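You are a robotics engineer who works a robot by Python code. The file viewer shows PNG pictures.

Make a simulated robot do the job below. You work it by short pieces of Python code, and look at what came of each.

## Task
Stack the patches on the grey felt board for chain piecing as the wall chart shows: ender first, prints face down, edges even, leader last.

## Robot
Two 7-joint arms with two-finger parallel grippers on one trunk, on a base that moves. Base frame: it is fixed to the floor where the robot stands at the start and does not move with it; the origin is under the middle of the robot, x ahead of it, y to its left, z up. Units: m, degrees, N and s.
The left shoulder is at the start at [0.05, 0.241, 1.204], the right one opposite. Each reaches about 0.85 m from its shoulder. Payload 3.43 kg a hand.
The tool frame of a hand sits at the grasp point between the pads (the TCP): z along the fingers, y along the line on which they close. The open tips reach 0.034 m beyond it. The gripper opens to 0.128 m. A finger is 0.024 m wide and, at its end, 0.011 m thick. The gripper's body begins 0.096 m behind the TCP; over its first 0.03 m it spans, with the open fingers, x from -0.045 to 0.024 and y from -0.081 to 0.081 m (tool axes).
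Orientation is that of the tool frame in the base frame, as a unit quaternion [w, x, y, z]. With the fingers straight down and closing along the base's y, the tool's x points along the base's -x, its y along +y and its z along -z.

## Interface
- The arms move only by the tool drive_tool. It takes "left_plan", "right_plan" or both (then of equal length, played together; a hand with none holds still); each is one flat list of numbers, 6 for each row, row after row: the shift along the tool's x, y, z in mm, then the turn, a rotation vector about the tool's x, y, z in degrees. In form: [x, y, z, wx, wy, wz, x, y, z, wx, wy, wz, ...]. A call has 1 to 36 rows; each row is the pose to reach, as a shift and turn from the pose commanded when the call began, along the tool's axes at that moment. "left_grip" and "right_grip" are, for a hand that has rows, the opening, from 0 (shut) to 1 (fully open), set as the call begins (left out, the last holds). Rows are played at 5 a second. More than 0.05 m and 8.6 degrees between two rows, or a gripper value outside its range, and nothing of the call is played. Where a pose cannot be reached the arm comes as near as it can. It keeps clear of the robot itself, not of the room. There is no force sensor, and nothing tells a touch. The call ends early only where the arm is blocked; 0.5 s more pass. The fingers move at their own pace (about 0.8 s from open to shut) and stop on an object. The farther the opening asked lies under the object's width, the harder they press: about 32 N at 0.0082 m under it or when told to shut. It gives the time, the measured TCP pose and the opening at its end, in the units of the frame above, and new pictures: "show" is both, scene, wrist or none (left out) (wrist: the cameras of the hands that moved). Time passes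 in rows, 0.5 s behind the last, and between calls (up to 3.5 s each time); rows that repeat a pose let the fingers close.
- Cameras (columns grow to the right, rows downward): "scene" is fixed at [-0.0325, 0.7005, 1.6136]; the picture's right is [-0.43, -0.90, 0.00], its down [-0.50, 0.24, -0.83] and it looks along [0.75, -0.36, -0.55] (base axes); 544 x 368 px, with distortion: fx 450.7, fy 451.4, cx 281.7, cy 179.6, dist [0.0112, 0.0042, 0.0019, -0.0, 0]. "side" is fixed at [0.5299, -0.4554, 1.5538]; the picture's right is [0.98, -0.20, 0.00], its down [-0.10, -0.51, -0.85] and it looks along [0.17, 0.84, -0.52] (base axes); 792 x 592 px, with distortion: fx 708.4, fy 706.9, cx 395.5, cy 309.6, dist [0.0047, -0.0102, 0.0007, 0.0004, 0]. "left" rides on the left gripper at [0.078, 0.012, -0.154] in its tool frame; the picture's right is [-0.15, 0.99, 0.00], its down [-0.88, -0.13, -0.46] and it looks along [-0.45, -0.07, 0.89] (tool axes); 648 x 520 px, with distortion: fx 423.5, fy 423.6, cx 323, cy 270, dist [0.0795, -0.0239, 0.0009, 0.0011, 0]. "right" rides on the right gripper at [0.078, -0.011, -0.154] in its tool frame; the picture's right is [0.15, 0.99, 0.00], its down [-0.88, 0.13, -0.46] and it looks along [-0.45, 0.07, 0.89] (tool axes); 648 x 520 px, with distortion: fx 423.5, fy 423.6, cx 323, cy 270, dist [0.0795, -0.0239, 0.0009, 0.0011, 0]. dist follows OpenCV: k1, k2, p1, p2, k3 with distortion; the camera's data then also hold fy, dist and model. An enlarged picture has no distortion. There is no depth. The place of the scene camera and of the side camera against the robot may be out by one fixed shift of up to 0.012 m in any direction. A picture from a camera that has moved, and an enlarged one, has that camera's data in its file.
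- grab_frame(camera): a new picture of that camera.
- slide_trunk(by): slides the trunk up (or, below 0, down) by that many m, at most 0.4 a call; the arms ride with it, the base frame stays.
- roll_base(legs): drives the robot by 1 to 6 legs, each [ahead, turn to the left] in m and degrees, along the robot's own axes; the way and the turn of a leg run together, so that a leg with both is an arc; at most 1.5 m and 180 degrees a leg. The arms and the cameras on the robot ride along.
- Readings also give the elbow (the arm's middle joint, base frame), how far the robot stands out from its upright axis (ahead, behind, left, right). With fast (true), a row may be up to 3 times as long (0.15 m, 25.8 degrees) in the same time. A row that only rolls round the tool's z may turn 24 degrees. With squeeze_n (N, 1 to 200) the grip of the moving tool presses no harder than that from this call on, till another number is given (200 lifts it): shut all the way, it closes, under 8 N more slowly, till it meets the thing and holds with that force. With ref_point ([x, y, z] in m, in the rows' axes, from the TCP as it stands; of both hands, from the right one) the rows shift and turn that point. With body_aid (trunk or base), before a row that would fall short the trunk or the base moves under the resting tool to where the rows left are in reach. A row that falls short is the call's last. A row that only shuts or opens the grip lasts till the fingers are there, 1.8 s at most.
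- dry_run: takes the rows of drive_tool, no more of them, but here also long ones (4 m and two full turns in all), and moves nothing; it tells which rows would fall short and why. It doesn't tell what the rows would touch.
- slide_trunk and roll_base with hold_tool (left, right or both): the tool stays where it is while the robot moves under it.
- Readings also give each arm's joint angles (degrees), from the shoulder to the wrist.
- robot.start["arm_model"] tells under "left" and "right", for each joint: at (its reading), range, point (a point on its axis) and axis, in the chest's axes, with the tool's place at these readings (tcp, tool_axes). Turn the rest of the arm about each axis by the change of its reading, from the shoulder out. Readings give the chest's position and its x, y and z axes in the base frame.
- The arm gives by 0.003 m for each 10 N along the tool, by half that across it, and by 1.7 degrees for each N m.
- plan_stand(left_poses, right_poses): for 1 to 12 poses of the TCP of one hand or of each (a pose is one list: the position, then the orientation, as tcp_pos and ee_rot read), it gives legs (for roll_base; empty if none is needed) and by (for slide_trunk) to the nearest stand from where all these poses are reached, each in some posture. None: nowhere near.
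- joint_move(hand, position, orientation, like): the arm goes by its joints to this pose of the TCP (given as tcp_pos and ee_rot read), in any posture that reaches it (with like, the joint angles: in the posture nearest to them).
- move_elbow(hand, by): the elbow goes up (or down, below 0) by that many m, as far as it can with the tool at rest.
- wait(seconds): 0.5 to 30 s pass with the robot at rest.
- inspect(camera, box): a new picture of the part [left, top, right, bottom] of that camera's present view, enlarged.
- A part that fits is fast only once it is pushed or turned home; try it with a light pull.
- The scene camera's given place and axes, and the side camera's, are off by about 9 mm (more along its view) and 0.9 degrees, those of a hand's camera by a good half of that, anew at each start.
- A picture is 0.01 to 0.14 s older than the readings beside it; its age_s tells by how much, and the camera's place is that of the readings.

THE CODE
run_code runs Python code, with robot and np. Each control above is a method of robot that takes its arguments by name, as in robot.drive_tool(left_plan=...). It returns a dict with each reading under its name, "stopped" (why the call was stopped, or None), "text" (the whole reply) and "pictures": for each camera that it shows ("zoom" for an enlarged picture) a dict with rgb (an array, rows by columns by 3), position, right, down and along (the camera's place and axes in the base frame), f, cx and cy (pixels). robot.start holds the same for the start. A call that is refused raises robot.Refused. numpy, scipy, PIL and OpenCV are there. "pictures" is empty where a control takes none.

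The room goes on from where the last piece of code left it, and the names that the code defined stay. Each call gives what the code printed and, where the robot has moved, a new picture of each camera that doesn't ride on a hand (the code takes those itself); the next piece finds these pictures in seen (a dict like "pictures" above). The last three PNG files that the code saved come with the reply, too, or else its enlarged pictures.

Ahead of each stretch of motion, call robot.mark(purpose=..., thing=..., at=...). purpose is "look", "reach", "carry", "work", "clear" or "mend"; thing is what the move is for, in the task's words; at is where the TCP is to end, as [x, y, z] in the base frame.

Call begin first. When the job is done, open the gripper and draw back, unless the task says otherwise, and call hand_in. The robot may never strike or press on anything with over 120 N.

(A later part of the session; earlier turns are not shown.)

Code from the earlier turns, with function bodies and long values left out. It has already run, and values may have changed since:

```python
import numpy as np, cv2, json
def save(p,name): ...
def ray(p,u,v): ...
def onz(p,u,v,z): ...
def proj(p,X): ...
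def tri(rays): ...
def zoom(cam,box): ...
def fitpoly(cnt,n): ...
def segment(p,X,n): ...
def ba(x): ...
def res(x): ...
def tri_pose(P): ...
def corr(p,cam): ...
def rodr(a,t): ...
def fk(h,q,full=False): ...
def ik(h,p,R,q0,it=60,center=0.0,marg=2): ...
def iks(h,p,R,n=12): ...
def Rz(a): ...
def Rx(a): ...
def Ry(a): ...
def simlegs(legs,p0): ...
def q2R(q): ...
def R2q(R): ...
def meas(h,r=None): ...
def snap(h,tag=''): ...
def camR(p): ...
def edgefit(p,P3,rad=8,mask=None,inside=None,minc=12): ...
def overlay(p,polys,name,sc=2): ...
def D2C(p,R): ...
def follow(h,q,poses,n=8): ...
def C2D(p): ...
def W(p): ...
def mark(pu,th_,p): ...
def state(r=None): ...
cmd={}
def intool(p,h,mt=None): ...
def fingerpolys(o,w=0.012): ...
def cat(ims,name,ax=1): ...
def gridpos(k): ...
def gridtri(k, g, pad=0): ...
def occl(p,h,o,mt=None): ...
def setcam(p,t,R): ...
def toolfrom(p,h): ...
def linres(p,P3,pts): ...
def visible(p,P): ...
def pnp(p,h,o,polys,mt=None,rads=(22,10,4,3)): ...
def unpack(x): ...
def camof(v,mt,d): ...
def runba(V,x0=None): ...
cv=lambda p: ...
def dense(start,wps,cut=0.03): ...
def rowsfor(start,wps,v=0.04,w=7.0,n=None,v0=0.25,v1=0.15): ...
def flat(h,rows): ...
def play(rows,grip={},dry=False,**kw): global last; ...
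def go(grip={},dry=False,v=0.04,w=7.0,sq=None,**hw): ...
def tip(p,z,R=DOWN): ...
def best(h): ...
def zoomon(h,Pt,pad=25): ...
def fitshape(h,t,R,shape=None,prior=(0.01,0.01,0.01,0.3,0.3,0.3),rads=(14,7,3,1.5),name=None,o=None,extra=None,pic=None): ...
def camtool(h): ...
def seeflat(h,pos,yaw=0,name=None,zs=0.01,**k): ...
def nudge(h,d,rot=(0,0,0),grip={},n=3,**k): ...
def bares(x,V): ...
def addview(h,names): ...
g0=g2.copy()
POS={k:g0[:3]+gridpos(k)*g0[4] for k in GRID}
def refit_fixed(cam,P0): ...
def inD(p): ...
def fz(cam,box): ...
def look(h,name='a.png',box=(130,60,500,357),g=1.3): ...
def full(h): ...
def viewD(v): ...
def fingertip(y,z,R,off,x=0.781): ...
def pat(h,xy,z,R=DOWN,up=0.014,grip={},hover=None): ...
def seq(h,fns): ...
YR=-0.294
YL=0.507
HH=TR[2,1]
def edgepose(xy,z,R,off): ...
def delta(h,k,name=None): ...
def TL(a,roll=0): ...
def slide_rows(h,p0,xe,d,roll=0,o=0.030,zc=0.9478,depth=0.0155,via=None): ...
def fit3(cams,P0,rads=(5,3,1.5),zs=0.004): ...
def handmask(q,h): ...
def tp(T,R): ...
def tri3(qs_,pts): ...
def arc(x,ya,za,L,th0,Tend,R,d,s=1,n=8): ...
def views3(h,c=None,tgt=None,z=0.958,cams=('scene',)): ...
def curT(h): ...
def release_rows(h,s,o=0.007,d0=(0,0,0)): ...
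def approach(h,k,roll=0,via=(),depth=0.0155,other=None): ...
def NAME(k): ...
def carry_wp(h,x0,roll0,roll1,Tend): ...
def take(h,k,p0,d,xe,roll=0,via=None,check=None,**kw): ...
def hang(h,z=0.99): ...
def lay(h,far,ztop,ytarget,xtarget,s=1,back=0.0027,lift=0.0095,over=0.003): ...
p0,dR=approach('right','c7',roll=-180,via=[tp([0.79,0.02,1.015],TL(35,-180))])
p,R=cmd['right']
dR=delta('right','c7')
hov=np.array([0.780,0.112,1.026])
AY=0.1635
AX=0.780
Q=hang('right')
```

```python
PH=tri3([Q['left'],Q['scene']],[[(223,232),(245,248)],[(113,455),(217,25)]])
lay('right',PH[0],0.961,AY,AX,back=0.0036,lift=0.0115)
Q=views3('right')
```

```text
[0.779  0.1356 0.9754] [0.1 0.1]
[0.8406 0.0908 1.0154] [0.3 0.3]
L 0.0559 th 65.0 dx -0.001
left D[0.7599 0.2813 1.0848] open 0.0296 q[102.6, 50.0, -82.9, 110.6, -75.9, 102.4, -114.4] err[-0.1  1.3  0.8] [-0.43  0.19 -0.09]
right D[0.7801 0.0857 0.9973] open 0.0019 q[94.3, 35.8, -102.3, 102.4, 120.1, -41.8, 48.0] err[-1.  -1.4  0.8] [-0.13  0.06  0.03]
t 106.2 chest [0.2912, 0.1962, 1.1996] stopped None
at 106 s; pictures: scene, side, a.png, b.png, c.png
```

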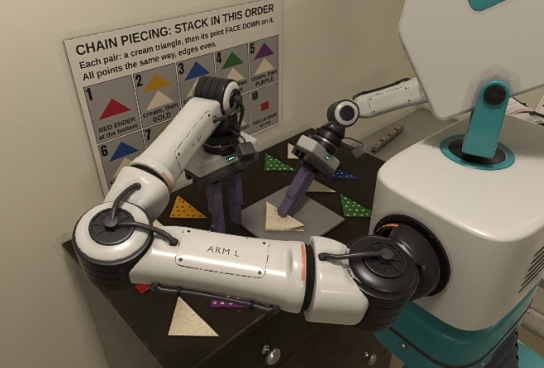

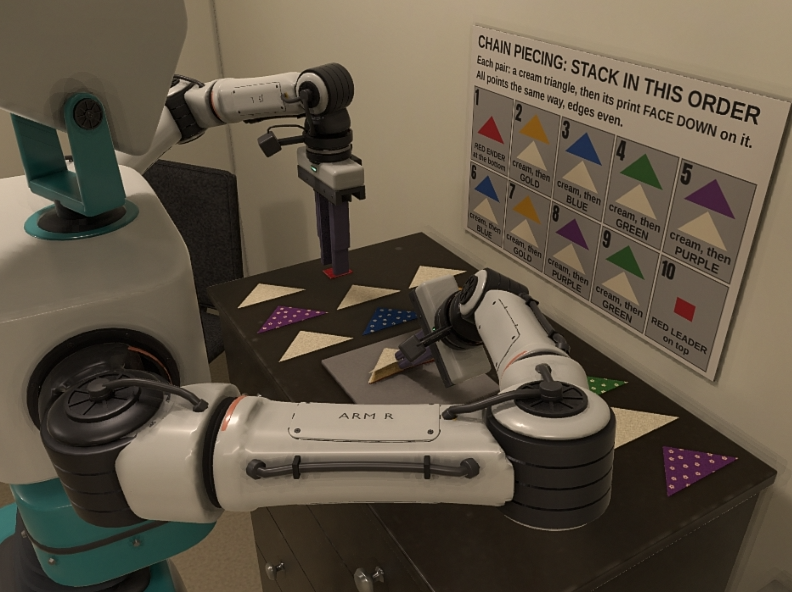

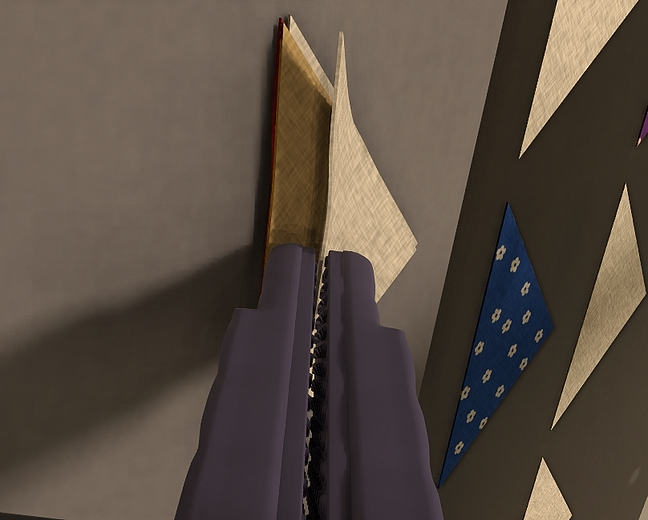

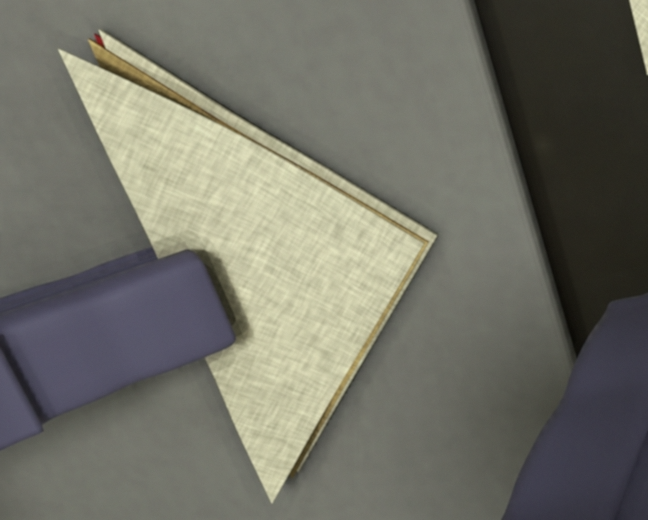

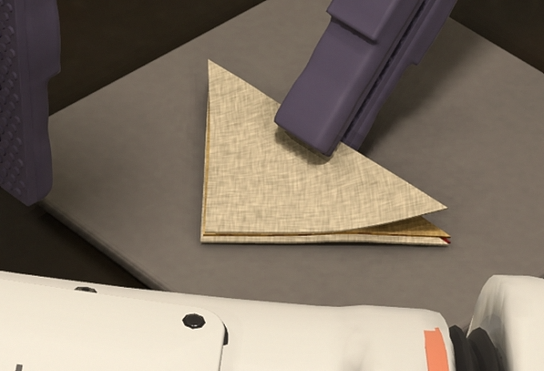

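```python
PH=tri3([Q['left'],Q['scene']],[[(58,49),(448,208)],[(272,503),(208,58)],[(421,241),(208,231)]])
mark('clear','cream triangle',[0.781,0.06,1.015])
play({'right':release_rows('right',1,d0=(0,0.0005,0))},grip={'right':0.007},squeeze_n=200); state()
Q=views3('right')
```

```text
[0.7189 0.1025 0.9732] [0.1 0.1]
[0.8423 0.104  0.9733] [0. 0.]
[0.7794 0.1619 0.9602] [0.1 0.1]
left D[0.7596 0.2811 1.0849] open 0.0296 q[102.1, 50.2, -83.1, 111.0, -76.4, 101.9, -114.3] err[-0.4  1.1  0.9] [-0.43  0.19 -0.09]
right D[0.7804 0.062  1.0155] open 0.0079 q[95.2, 40.1, -100.9, 103.9, 122.0, -44.9, 45.8] err[-0.6 -0.7  1. ] [ 0.1  -0.08 -0.01]
t 108.0 chest [0.2911, 0.196, 1.2063] stopped None
at 108 s; pictures: scene, side, a.png, b.png, c.png
```

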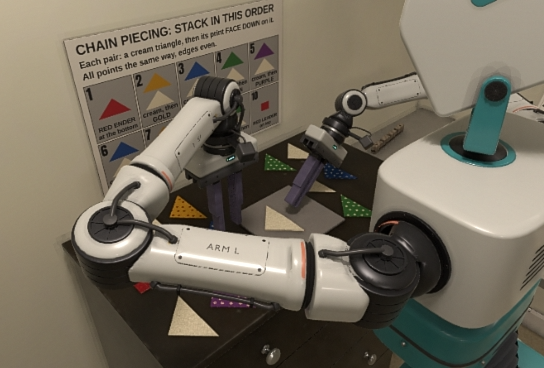

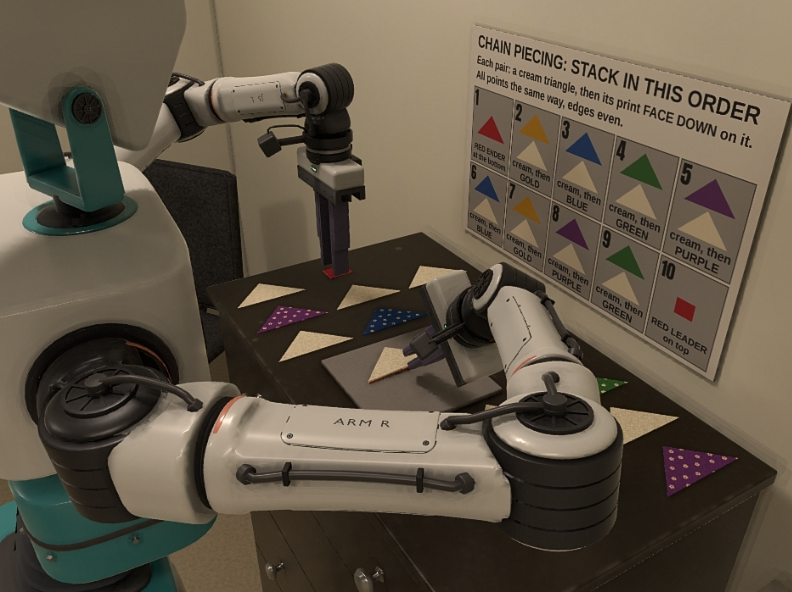

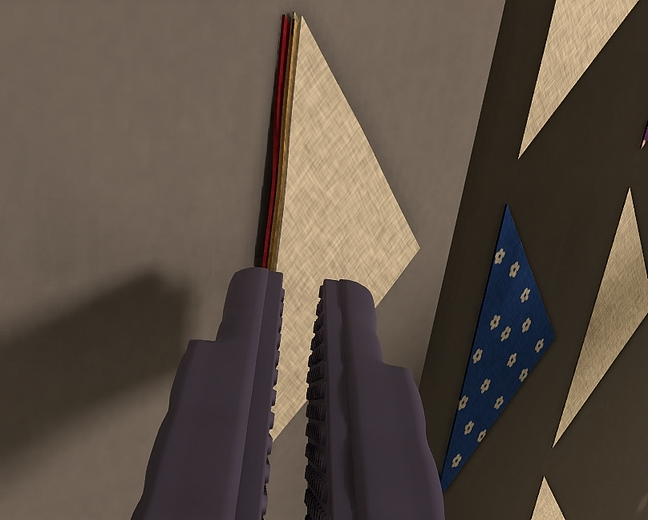

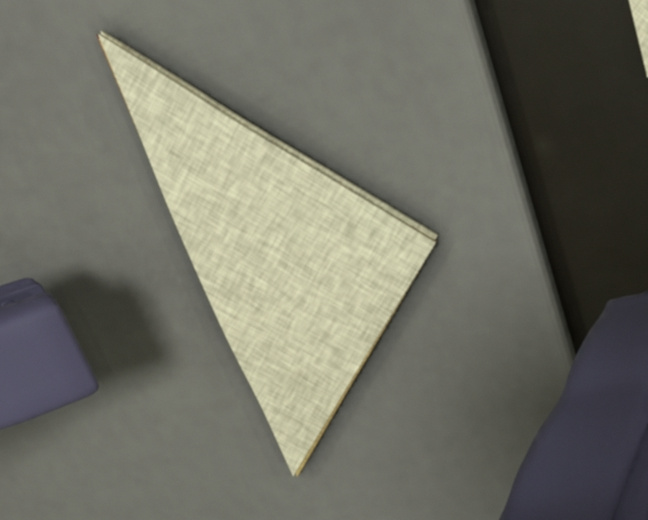

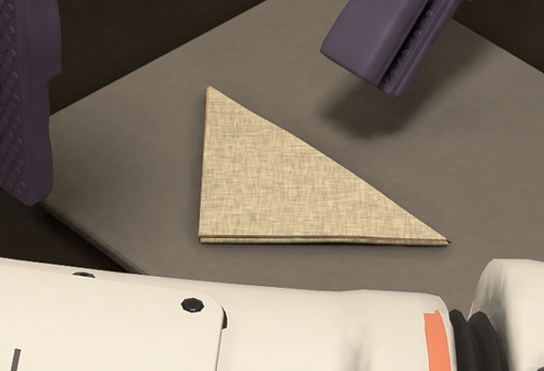

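```python
PH=tri3([Q['left'],Q['scene']],[[(98,33),(446,239)],[(294,475),(208,86)],[(436,239),(199,234)]])
p0,dR=approach('right','blueR',via=[tp([0.79,0.02,1.015],TL(35))])
hov=np.array([0.780,0.112,1.028])
take('right','blueR',p0,dR,0.815,check=carry_wp('right',0.81,0,-180,hov))
```

```text
[0.7181 0.1036 0.9603] [0.2 0.2]
[0.8425 0.1038 0.96  ] [0.2 0.2]
[0.779  0.1663 0.9617] [0.1 0.1]
left D[0.7598 0.2812 1.0848] open 0.0296 q[102.0, 50.2, -83.2, 111.0, -76.5, 101.8, -114.3] err[-0.2  1.2  0.8] [-0.43  0.19 -0.09]
right D[ 0.8397 -0.1649  0.9967] open 0.0296 q[110.0, 38.3, -114.5, 89.2, 104.8, -79.8, 43.1] err[ 1.9 -1.7  0.3] [ 0.09 -0.11  0.02]
t 110.5 chest [0.2908, 0.1966, 1.2058] stopped None
 in tool [ 1.4 33.2 46.2] D [ 0.8389 -0.1347  0.9501] yaw -0.05 [38, 15, 40] 0.05 | tool-cmd [ 2.4 -3.5  0.8] [-0.01 -0.06 -0.11]
 cmd = real + [-1.4  2.3  1.1]
60 rows: every row is in reach
 in tool [-0.5 25.9 46.5] D [ 0.8165 -0.2732  0.9489] yaw 0.14 [30, 15, 40] 0.12 | tool-cmd [ 2.5 -1.2  0.2] [ 0.45 -0.04  0.15]
overhang 0.0103
left D[0.7598 0.2812 1.0849] open 0.0296 q[102.0, 50.2, -83.2, 111.0, -76.5, 101.9, -114.3] err[-0.2  1.2  0.9] [-0.43  0.19 -0.09]
right D[ 0.8135 -0.3157  0.9771] open 0.0017 q[90.9, 62.1, -105.1, 59.2, 142.5, -86.3, -13.6] err[-0.1  0.1  1.1] [-0.18 -0.21  0.4 ]
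t 118.6 chest [0.2908, 0.1966, 1.2056] stopped None
at 119 s; pictures: scene, side, a.png, b.png
```

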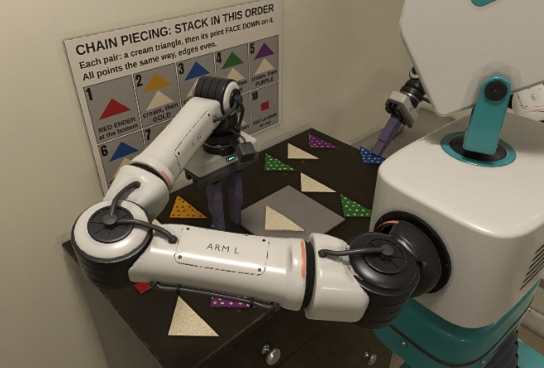

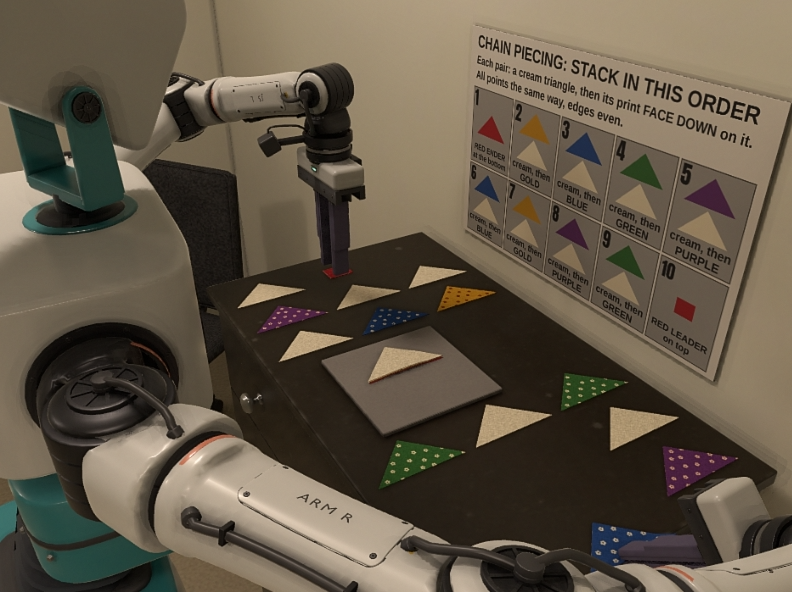

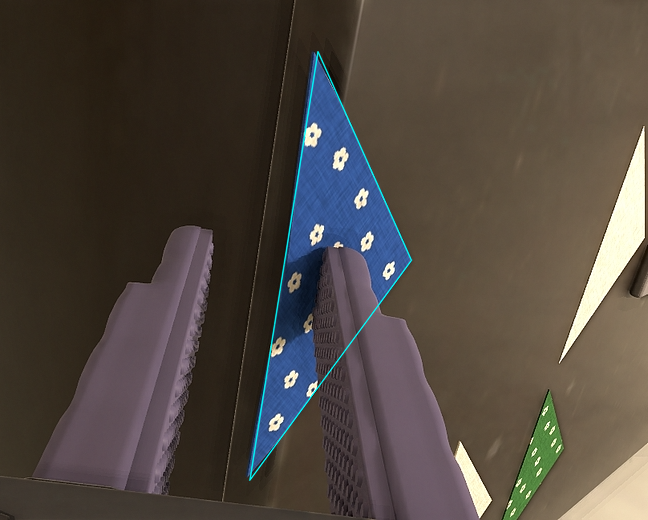

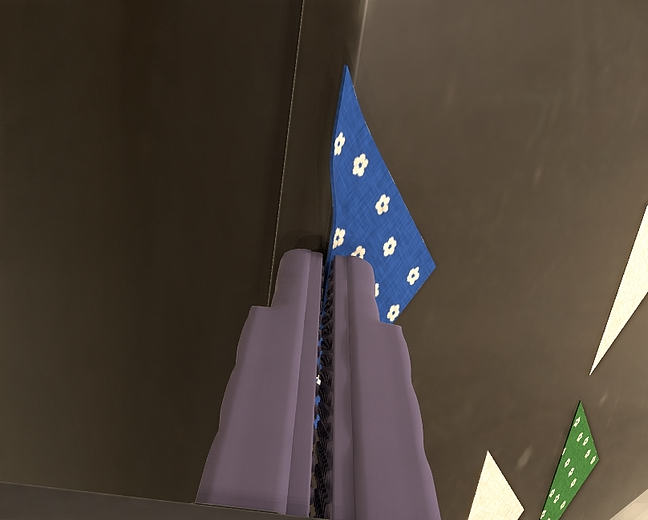

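```python
mark('carry','blue print',[0.781,0.085,0.997])
go(right=carry_wp('right',0.81,0,-180,hov),w=8.0); state()
Q=hang('right')
```

```text
left D[0.7599 0.2812 1.0849] open 0.0296 q[102.2, 50.1, -83.0, 110.8, -76.3, 102.1, -114.3] err[-0.1  1.2  0.9] [-0.43  0.19 -0.09]
right D[0.7786 0.0874 1.0515] open 0.0017 q[87.5, 36.7, -84.3, 103.2, 112.1, -54.8, -123.2] err[-1.4 -0.5 -0.5] [0.39 0.08 0.08]
t 124.7 chest [0.2897, 0.1961, 1.2035] stopped None
T [0.7799 0.1117 1.0288] cmdT [0.78  0.112 1.028]
at 125 s; pictures: scene, side, a.png, b.png, c.png
```

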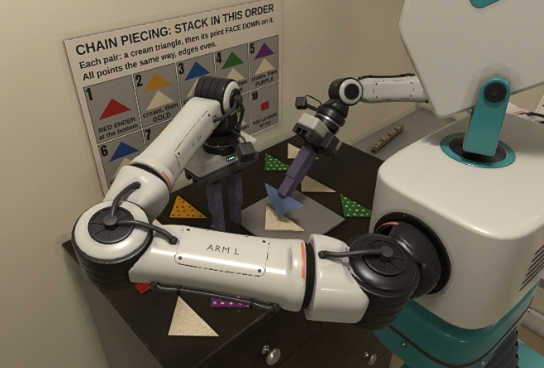

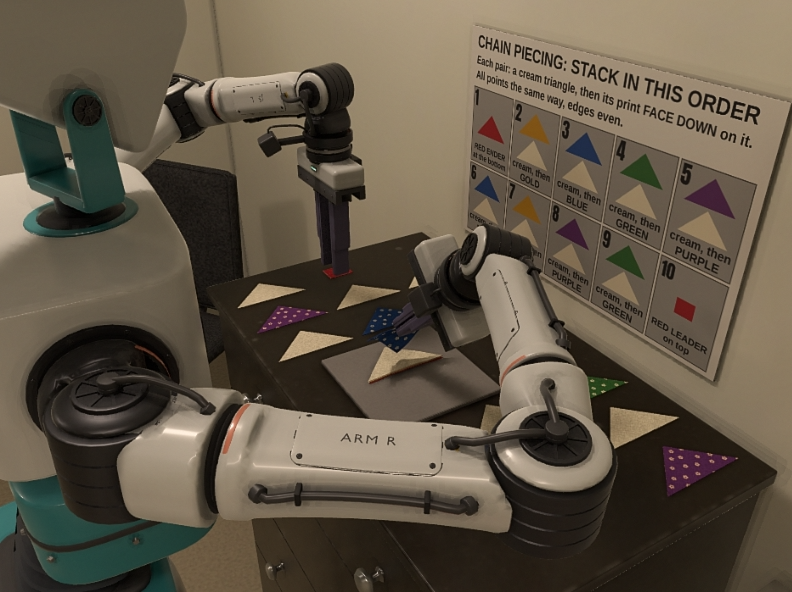

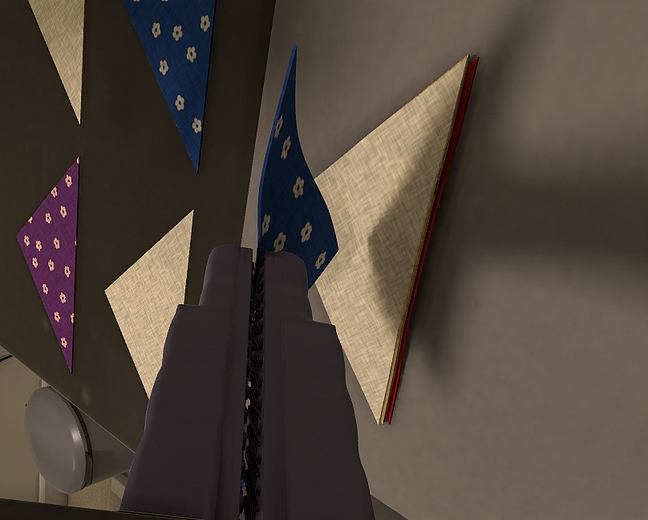

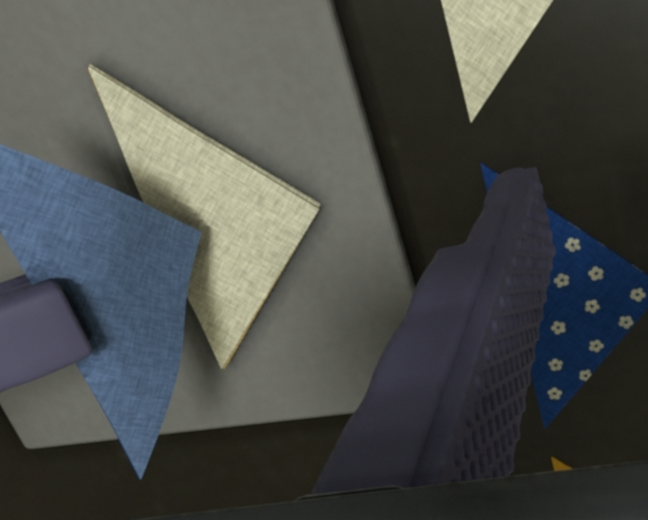

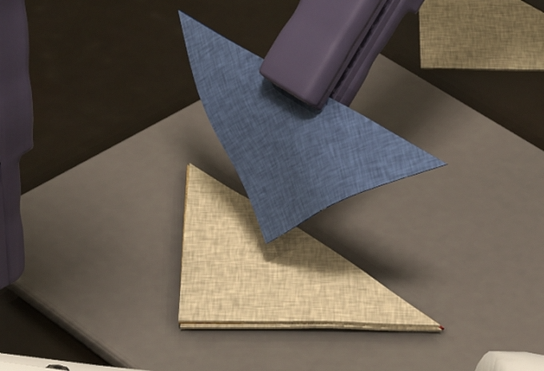

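```python
PH=tri3([Q['left'],Q['scene'],Q['right']],[[(200,231),(266,244),(339,250)],[(140,480),(178,10),(297,44)]])
lay('right',PH[0],0.9622,0.1647,0.7795,back=0.0045,lift=0.0115,over=0.005)
Q=views3('right')
```

```text
[0.7779 0.1272 0.9737] [0.6 0.6 0.6]
[0.8425 0.1082 1.0294] [0.4 0.7 0.9]
L 0.0564 th 74.4 dx -0.0021
left D[0.7599 0.2812 1.0848] open 0.0296 q[102.2, 50.1, -83.0, 110.8, -76.3, 102.1, -114.3] err[-0.1  1.2  0.8] [-0.43  0.19 -0.09]
right D[0.7819 0.0883 0.9972] open 0.0017 q[81.8, 36.5, -87.0, 102.4, 108.1, -50.5, -126.3] err[ 0.4 -0.5 -0.5] [ 0.35  0.13 -0.05]
t 127.7 chest [0.2897, 0.1961, 1.2037] stopped None
at 128 s; pictures: scene, side, a.png, b.png, c.png
```

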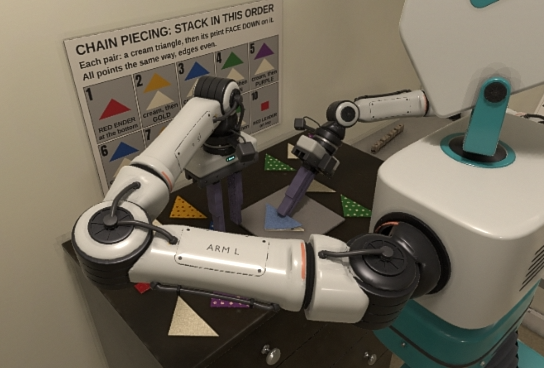

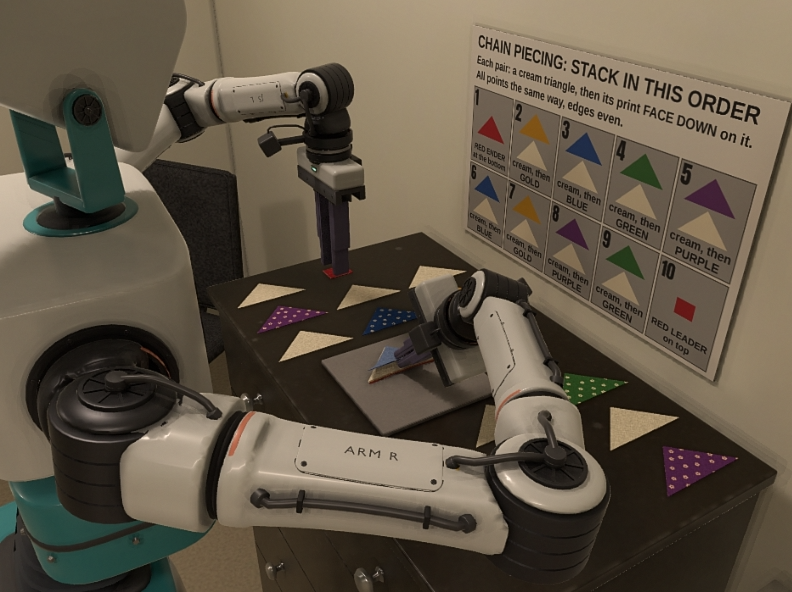

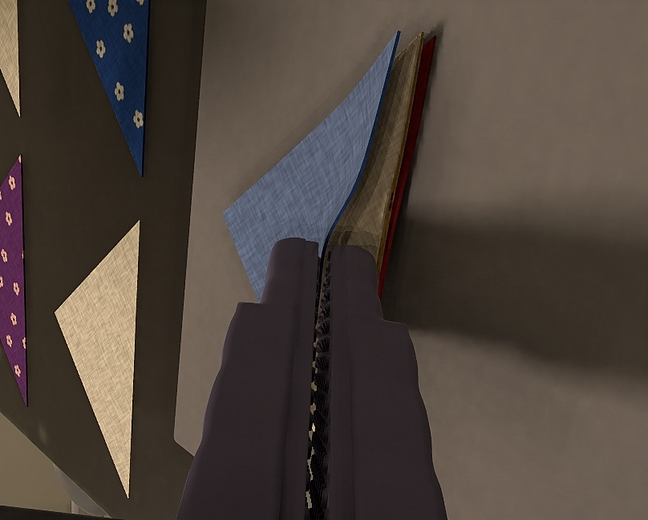

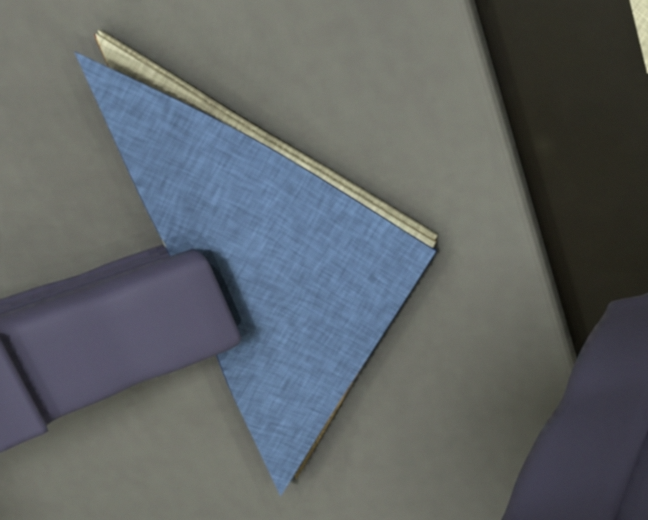

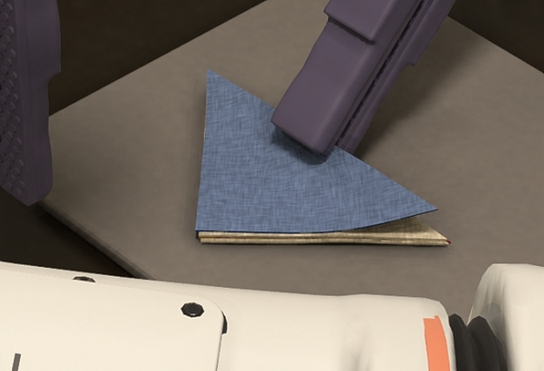

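```python
PH=tri3([Q['left'],Q['scene']],[[(76,53),(439,209)],[(281,495),(207,68)],[(435,250),(195,230)],[(96,34),(447,239)],[(436,239),(199,234)]])
```

```text
[0.7202 0.1061 0.9738] [0.2 0.2]
[0.8431 0.1038 0.9681] [0.1 0.1]
[0.7819 0.1653 0.9613] [0.2 0.2]
[0.7185 0.1028 0.9595] [0. 0.]
[0.7788 0.1666 0.962 ] [0.1 0.1]
at 128 s; pictures: none, as the robot has not moved
```

```python
nudge('right',[-0.0013,-0.0003,0],(0,0,1.3),n=2)
mark('clear','blue print',[0.781,0.06,1.015])
play({'right':release_rows('right',1)},grip={'right':0.007},squeeze_n=200); state()
Q=views3('right')
```

```text
left D[0.7599 0.2813 1.0848] open 0.0296 q[102.2, 50.1, -83.0, 110.8, -76.3, 102.1, -114.3] err[-0.1  1.3  0.8] [-0.32  0.17 -0.21]
right D[0.78   0.0627 1.0153] open 0.0078 q[82.5, 40.1, -84.3, 103.3, 111.2, -54.7, -129.7] err[-0.8 -0.8 -0.4] [-0.09 -0.22 -0.  ]
t 130.3 chest [0.2898, 0.1962, 1.2037] stopped None
at 130 s; pictures: scene, side, a.png, b.png, c.png
```

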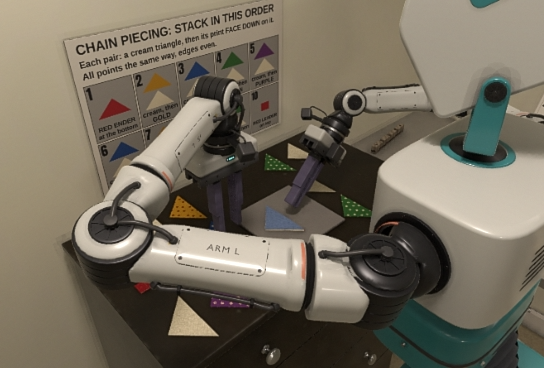

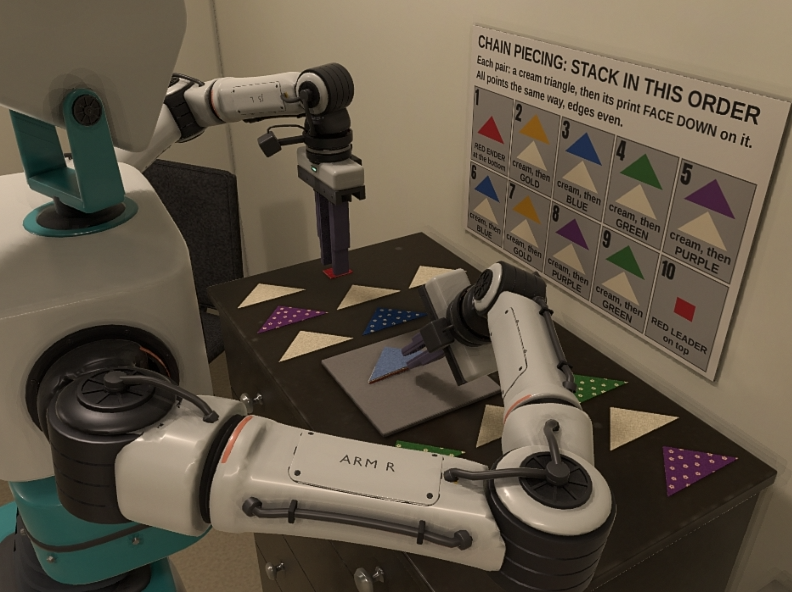

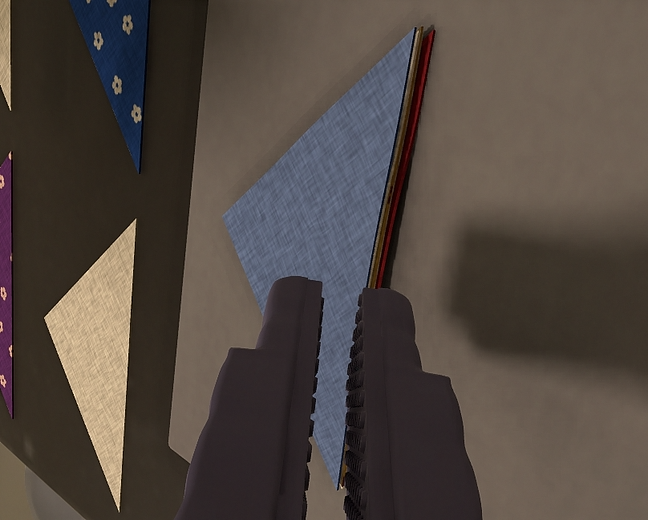

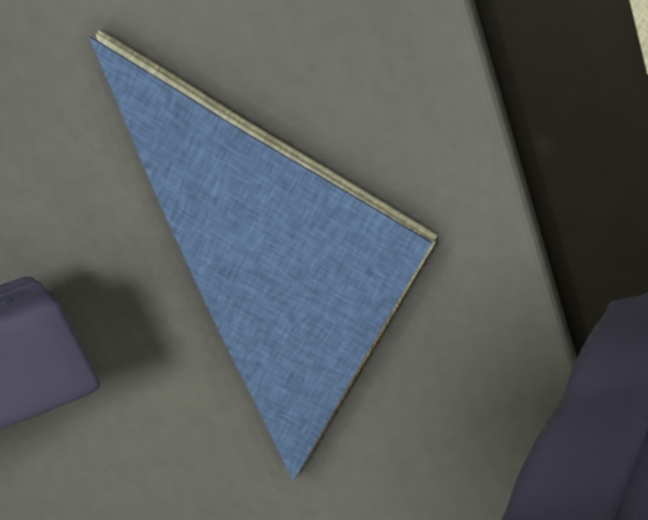

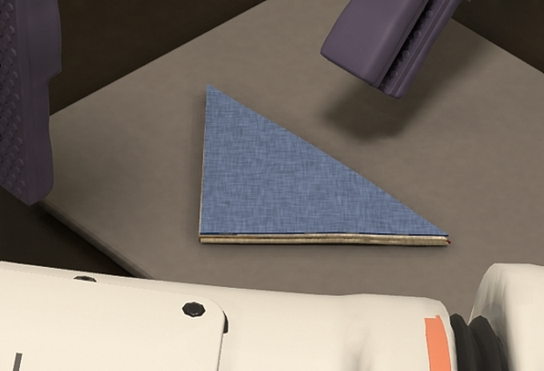

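```python
PH=tri3([Q['left'],Q['scene']],[[(90,37),(447,234)],[(295,479),(208,84)],[(431,242),(202,232)]])
def unroll(h,k,r0):
    s=1 if h=='right' else -1; a=curT(h)+[0,-s*0.02,0.025]; b=np.array([POS[k][0],POS[k][1]-s*HH,1.015])
    return [tp(a,TL(s*38,r0*0.95))]+[tp(a+(b-a)*f,TL(s*38*(1-f)**2,r0*0.95*(1-f*0.9))) for f in(0.33,0.66,1.0)]
_go=go
def go(w=8.0,**k): return _go(w=w,**k)
p0,dR=approach('right','c5',via=unroll('right','c5',-180))
hov=np.array([0.780,0.112,1.029])
take('right','c5',p0,dR,0.80,check=carry_wp('right',0.80,0,0,hov))
```

```text
[0.7189 0.1025 0.9614] [0. 0.]
[0.8429 0.104  0.9605] [0.3 0.3]
[0.7797 0.1646 0.9611] [0.3 0.3]
left D[0.7598 0.2813 1.0851] open 0.0296 q[102.3, 50.1, -83.1, 110.8, -76.2, 102.0, -114.4] err[-0.2  1.3  1.1] [-0.32  0.17 -0.21]
right D[ 0.8364 -0.0749  0.9946] open 0.0293 q[113.2, 24.4, -118.9, 87.1, 112.2, -74.7, 51.1] err[-1.3 -1.7 -1.8] [0.12 0.12 0.15]
t 136.3 chest [0.2896, 0.1961, 1.2037] stopped None
 in tool [-1.2 31.8 45.2] D [ 0.8407 -0.0441  0.9494] yaw 0.05 [40, 14, 40] 0.02 | tool-cmd [ 1.9 -1.6 -0.9] [ 0.1   0.16 -0.04]
 cmd = real + [1.2 0.8 2.1]
48 rows: every row is in reach
 in tool [ 3.  24.9 42.3] D [ 0.7986 -0.2803  0.9514] yaw 0.0 [34, 12, 38] 0.17 | tool-cmd [ 0.3 -3.1 -0.5] [ 0.41 -0.29 -0.15]
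overhang 0.0174
Traceback (most recent call last):
  File "code67", line 10, in <module>
    take('right','c5',p0,dR,0.80,check=carry_wp('right',0.80,0,0,hov))
    ~~~~^^^^^^^^^^^^^^^^^^^^^^^^^^^^^^^^^^^^^^^^^^^^^^^^^^^^^^^^^^^^^^
  File "code50", line 19, in take
    if abs(ov-(dep-0.003))>0.004 or abs(yaw)>4: raise RuntimeError('check the slide')
                                                ^^^^^^^^^^^^^^^^^^^^^^^^^^^^^^^^^^^^^
RuntimeError: check the slide
at 142 s; pictures: scene, side, a.png
```

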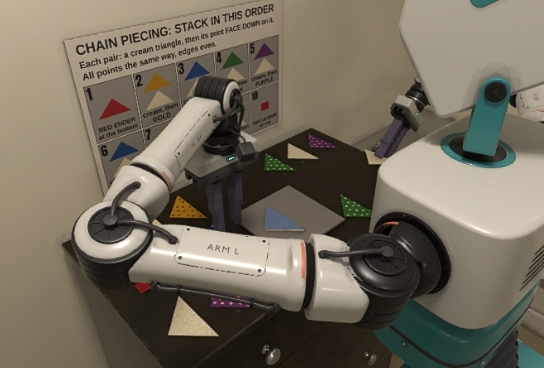

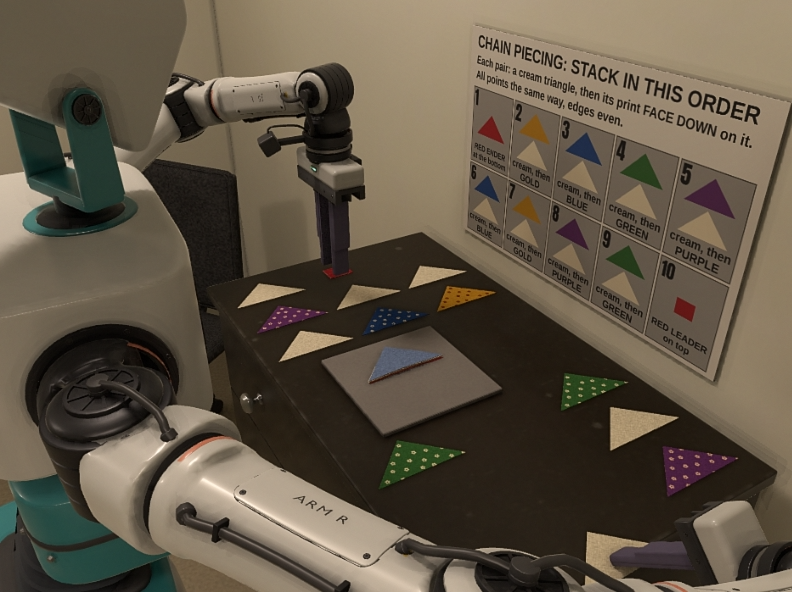

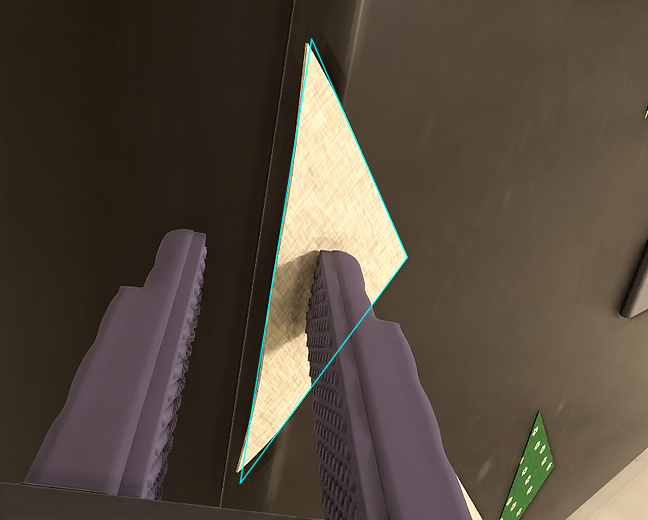

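```python
def pinch(h,k,back=0.0,o=0.030):
    s=1 if h=='right' else -1; R=cmd[h][1]; E=cmd[h][0]+R@np.array([0,s*o/2,0.034]); rows=[]
    if back: E=E+[0,s*back,0]; rows=[edgepose(E,E[2],R,s*o/2)]*2
    T=E+[0,-s*0.003,0.0025]; rows+=rowsfor(rows[-1] if rows else cmd[h],[tp(T,R)],v=0.008)
    mark('reach',NAME(k),rows[-1][0]); play({h:rows}); play({h:[cmd[h]]},grip={h:0.0},squeeze_n=12); state(); look(h,'b.png',g=1)
def take(h,k,p0,d,xe,roll=0,via=None,check=None,auto=True,**kw):
    A,Cq=slide_rows(h,p0,xe,d,roll,via=via,**kw); s=1 if h=='right' else -1
    if check:
        t=play({h:A+Cq+rowsfor(Cq[-1],check)},dry=True)
        if 'short' in t: raise RuntimeError('reach')
    mark('work',NAME(k),A[-1][0]); play({h:A})
    dep=kw.get('depth',0.0155); ye=YR if s>0 else YL
    X,yaw,p,R=seeflat(h,np.array([xe,ye-s*(dep-0.003)+s*HH,g0[2]]),zs=0.002,name='a.png'); ov=s*(ye-(X[1]-s*HH)); print('overhang',round(ov,4))
    if abs(ov-(dep-0.003))>0.007 or abs(yaw)>4: raise RuntimeError('check the slide')
    ex=ov-(dep-0.003)
    if auto: pinch(h,k,back=0.6*ex if ex>0.0035 else 0)
pinch('right','c5',back=0.003)
```

```text
left D[0.7599 0.2812 1.0849] open 0.0296 q[102.3, 50.1, -83.2, 110.9, -76.3, 102.0, -114.4] err[-0.1  1.2  0.9] [-0.3   0.28 -0.09]
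right D[ 0.8023 -0.3127  0.9775] open 0.0019 q[95.9, 64.7, -111.8, 64.3, 144.8, -83.6, -13.4] err[1.1 1.5 0.6] [-0.09 -0.31 -0.01]
t 145.8 chest [0.2908, 0.1957, 1.2049] stopped None
at 146 s; pictures: scene, side, b.png
```

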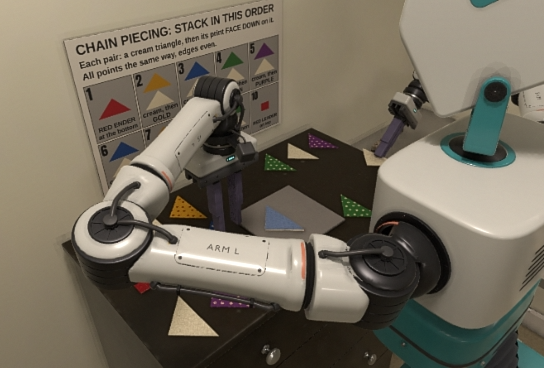

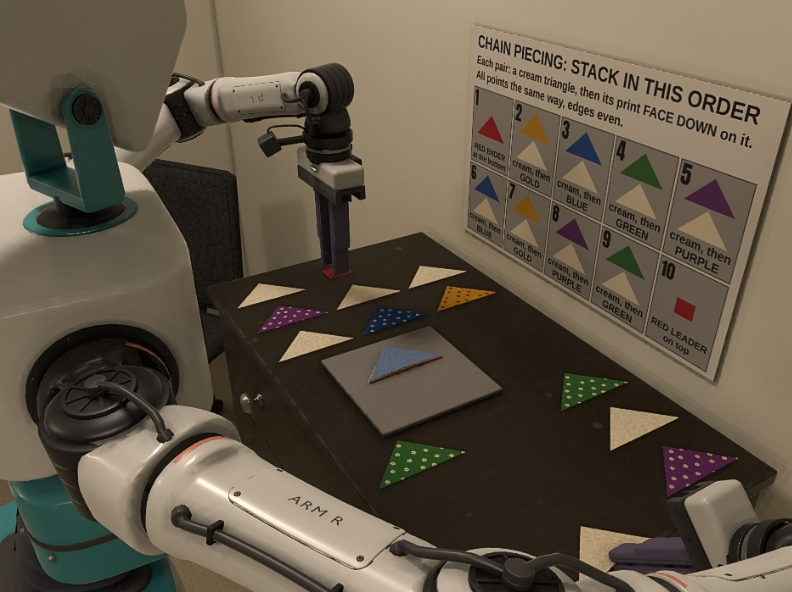

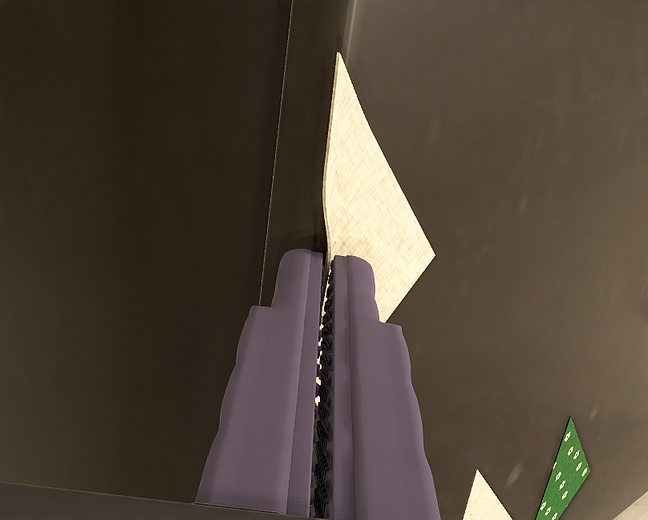

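```python
mark('carry','cream triangle',[0.781,0.085,0.998])
go(right=carry_wp('right',0.80,0,0,hov)); state()
Q=hang('right')
```

```text
left D[0.7598 0.2812 1.0847] open 0.0296 q[102.1, 50.2, -83.2, 111.0, -76.4, 101.8, -114.3] err[-0.2  1.2  0.7] [-0.3   0.28 -0.09]
right D[0.7789 0.0904 1.053 ] open 0.0019 q[108.5, 34.1, -110.8, 103.2, 134.3, -40.0, 44.2] err[-1.1  2.4 -0. ] [-0.02  0.09 -0.08]
t 149.1 chest [0.2913, 0.1965, 1.2059] stopped None
T [0.7813 0.1108 1.0289] cmdT [0.78  0.112 1.029]
at 149 s; pictures: scene, side, a.png, b.png, c.png
```

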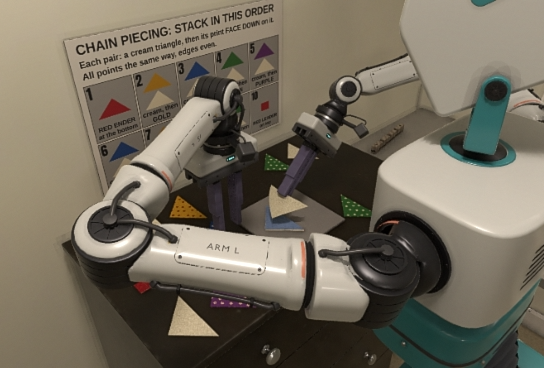

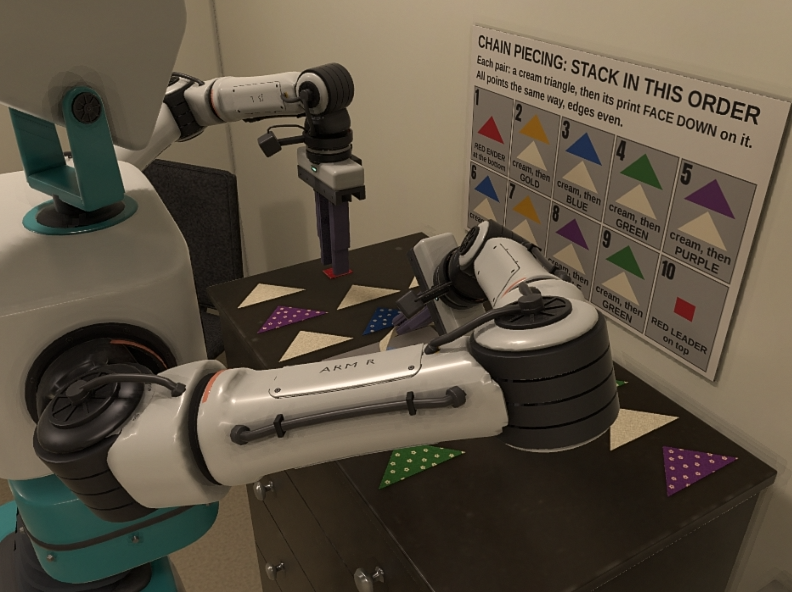

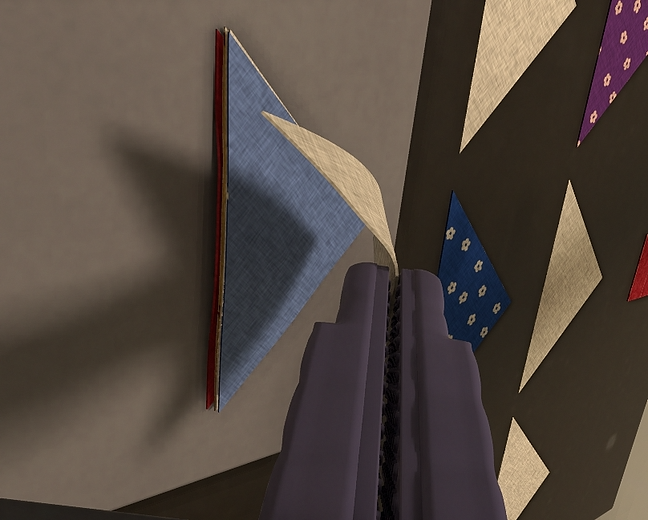

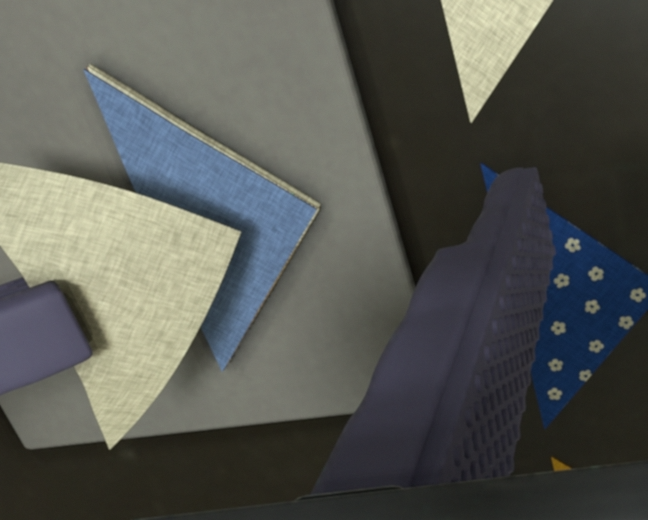

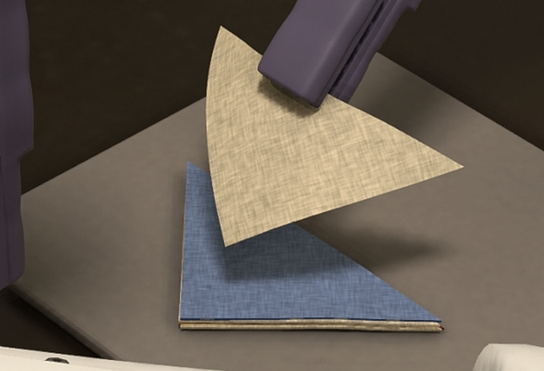

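```python
PH=tri3([Q['left'],Q['scene'],Q['right']],[[(241,231),(225,247),None],[(109,450),(221,25),None],[None,(463,167),(262,113)]])
lay('right',PH[0],0.963,0.1625,0.780,back=0.0036,lift=0.0115)
Q=views3('right')
```

```text
[0.7765 0.1471 0.9836] [0.1 0.1]
[0.8359 0.0934 1.0188] [0.1 0.1]
[0.7331 0.08   1.0067] [1.2 1.2]
L 0.0574 th 52.3 dx -0.0035
left D[0.7599 0.2812 1.0848] open 0.0296 q[102.0, 50.2, -83.3, 111.1, -76.6, 101.7, -114.3] err[-0.1  1.2  0.8] [-0.3   0.28 -0.09]
right D[0.7844 0.0857 0.9983] open 0.0019 q[102.0, 33.7, -113.1, 101.9, 131.4, -35.7, 40.3] err[ 0.9  1.1 -0.2] [-0.    0.19 -0.04]
t 151.5 chest [0.2919, 0.1952, 1.2075] stopped None
at 152 s; pictures: scene, side, a.png, b.png, c.png
```

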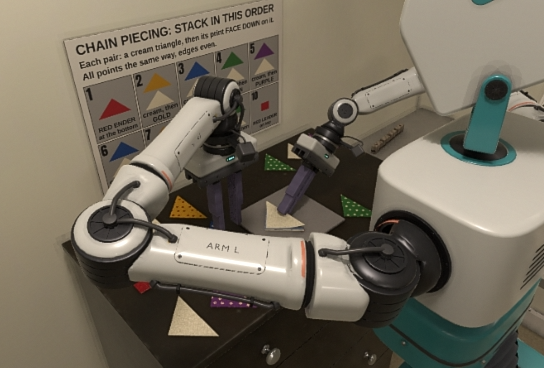

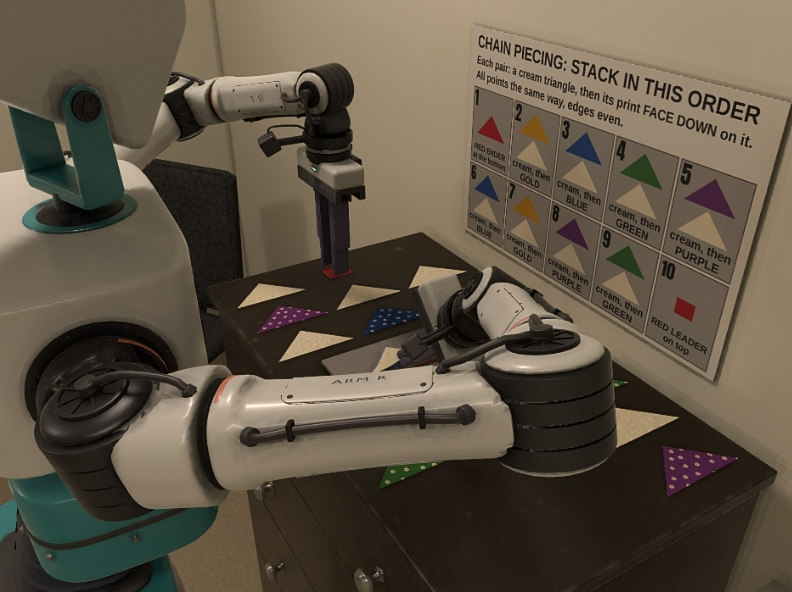

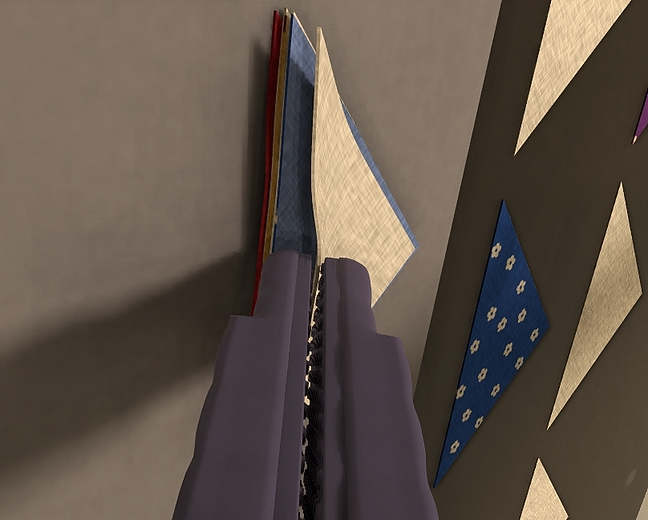

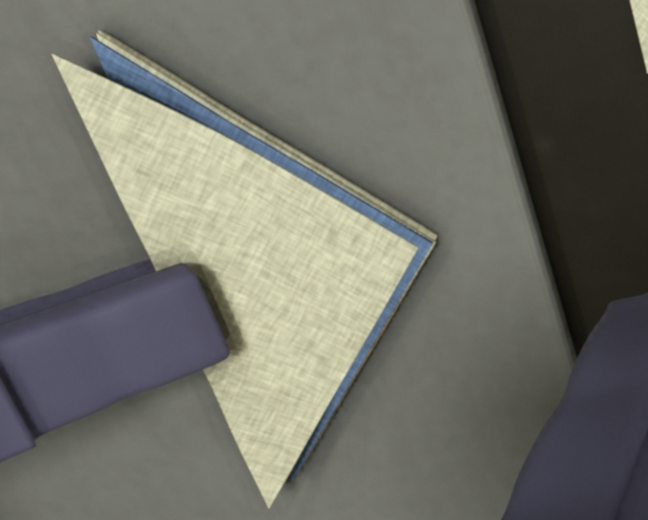

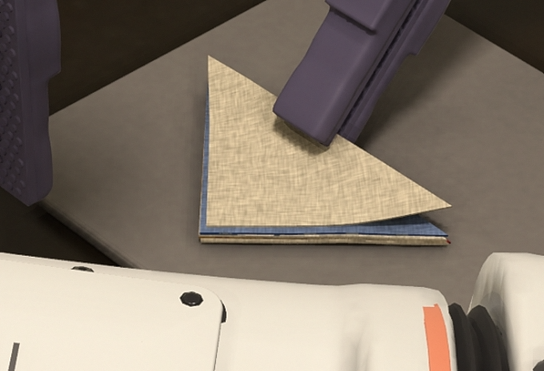

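```python
PH=tri3([Q['left'],Q['scene']],[[(52,54),(453,206)],[(269,508),(208,55)],[(417,249),(207,225)]])
```

```text
[0.7199 0.0989 0.9714] [0.1 0.1]
[0.8437 0.1026 0.9733] [0.1 0.1]
[0.7809 0.1608 0.9615] [0. 0.]
at 152 s; pictures: none, as the robot has not moved
```

```python
def letgo(h,k,d=None,yaw=0):
    if d is not None: nudge(h,d,(0,0,yaw),n=2)
    s=1 if h=='right' else -1; rows=release_rows(h,s); mark('clear',NAME(k),rows[-1][0])
    play({h:rows},grip={h:0.007},squeeze_n=200); state()
letgo('right','c5',[-0.001,0.0018,0],-0.5)
Q=views3('right')
```

```text
left D[0.7597 0.2814 1.0848] open 0.0296 q[102.0, 50.2, -83.3, 111.0, -76.5, 101.7, -114.4] err[-0.3  1.4  0.8] [-0.3   0.28 -0.09]
right D[0.7819 0.0605 1.016 ] open 0.0075 q[104.8, 38.0, -113.3, 104.0, 133.2, -38.2, 39.0] err[-0.4 -0.9 -0.5] [ 0.08  0.04 -0.1 ]
t 154.0 chest [0.2918, 0.1952, 1.207] stopped None
at 154 s; pictures: scene, side, a.png, b.png, c.png
```

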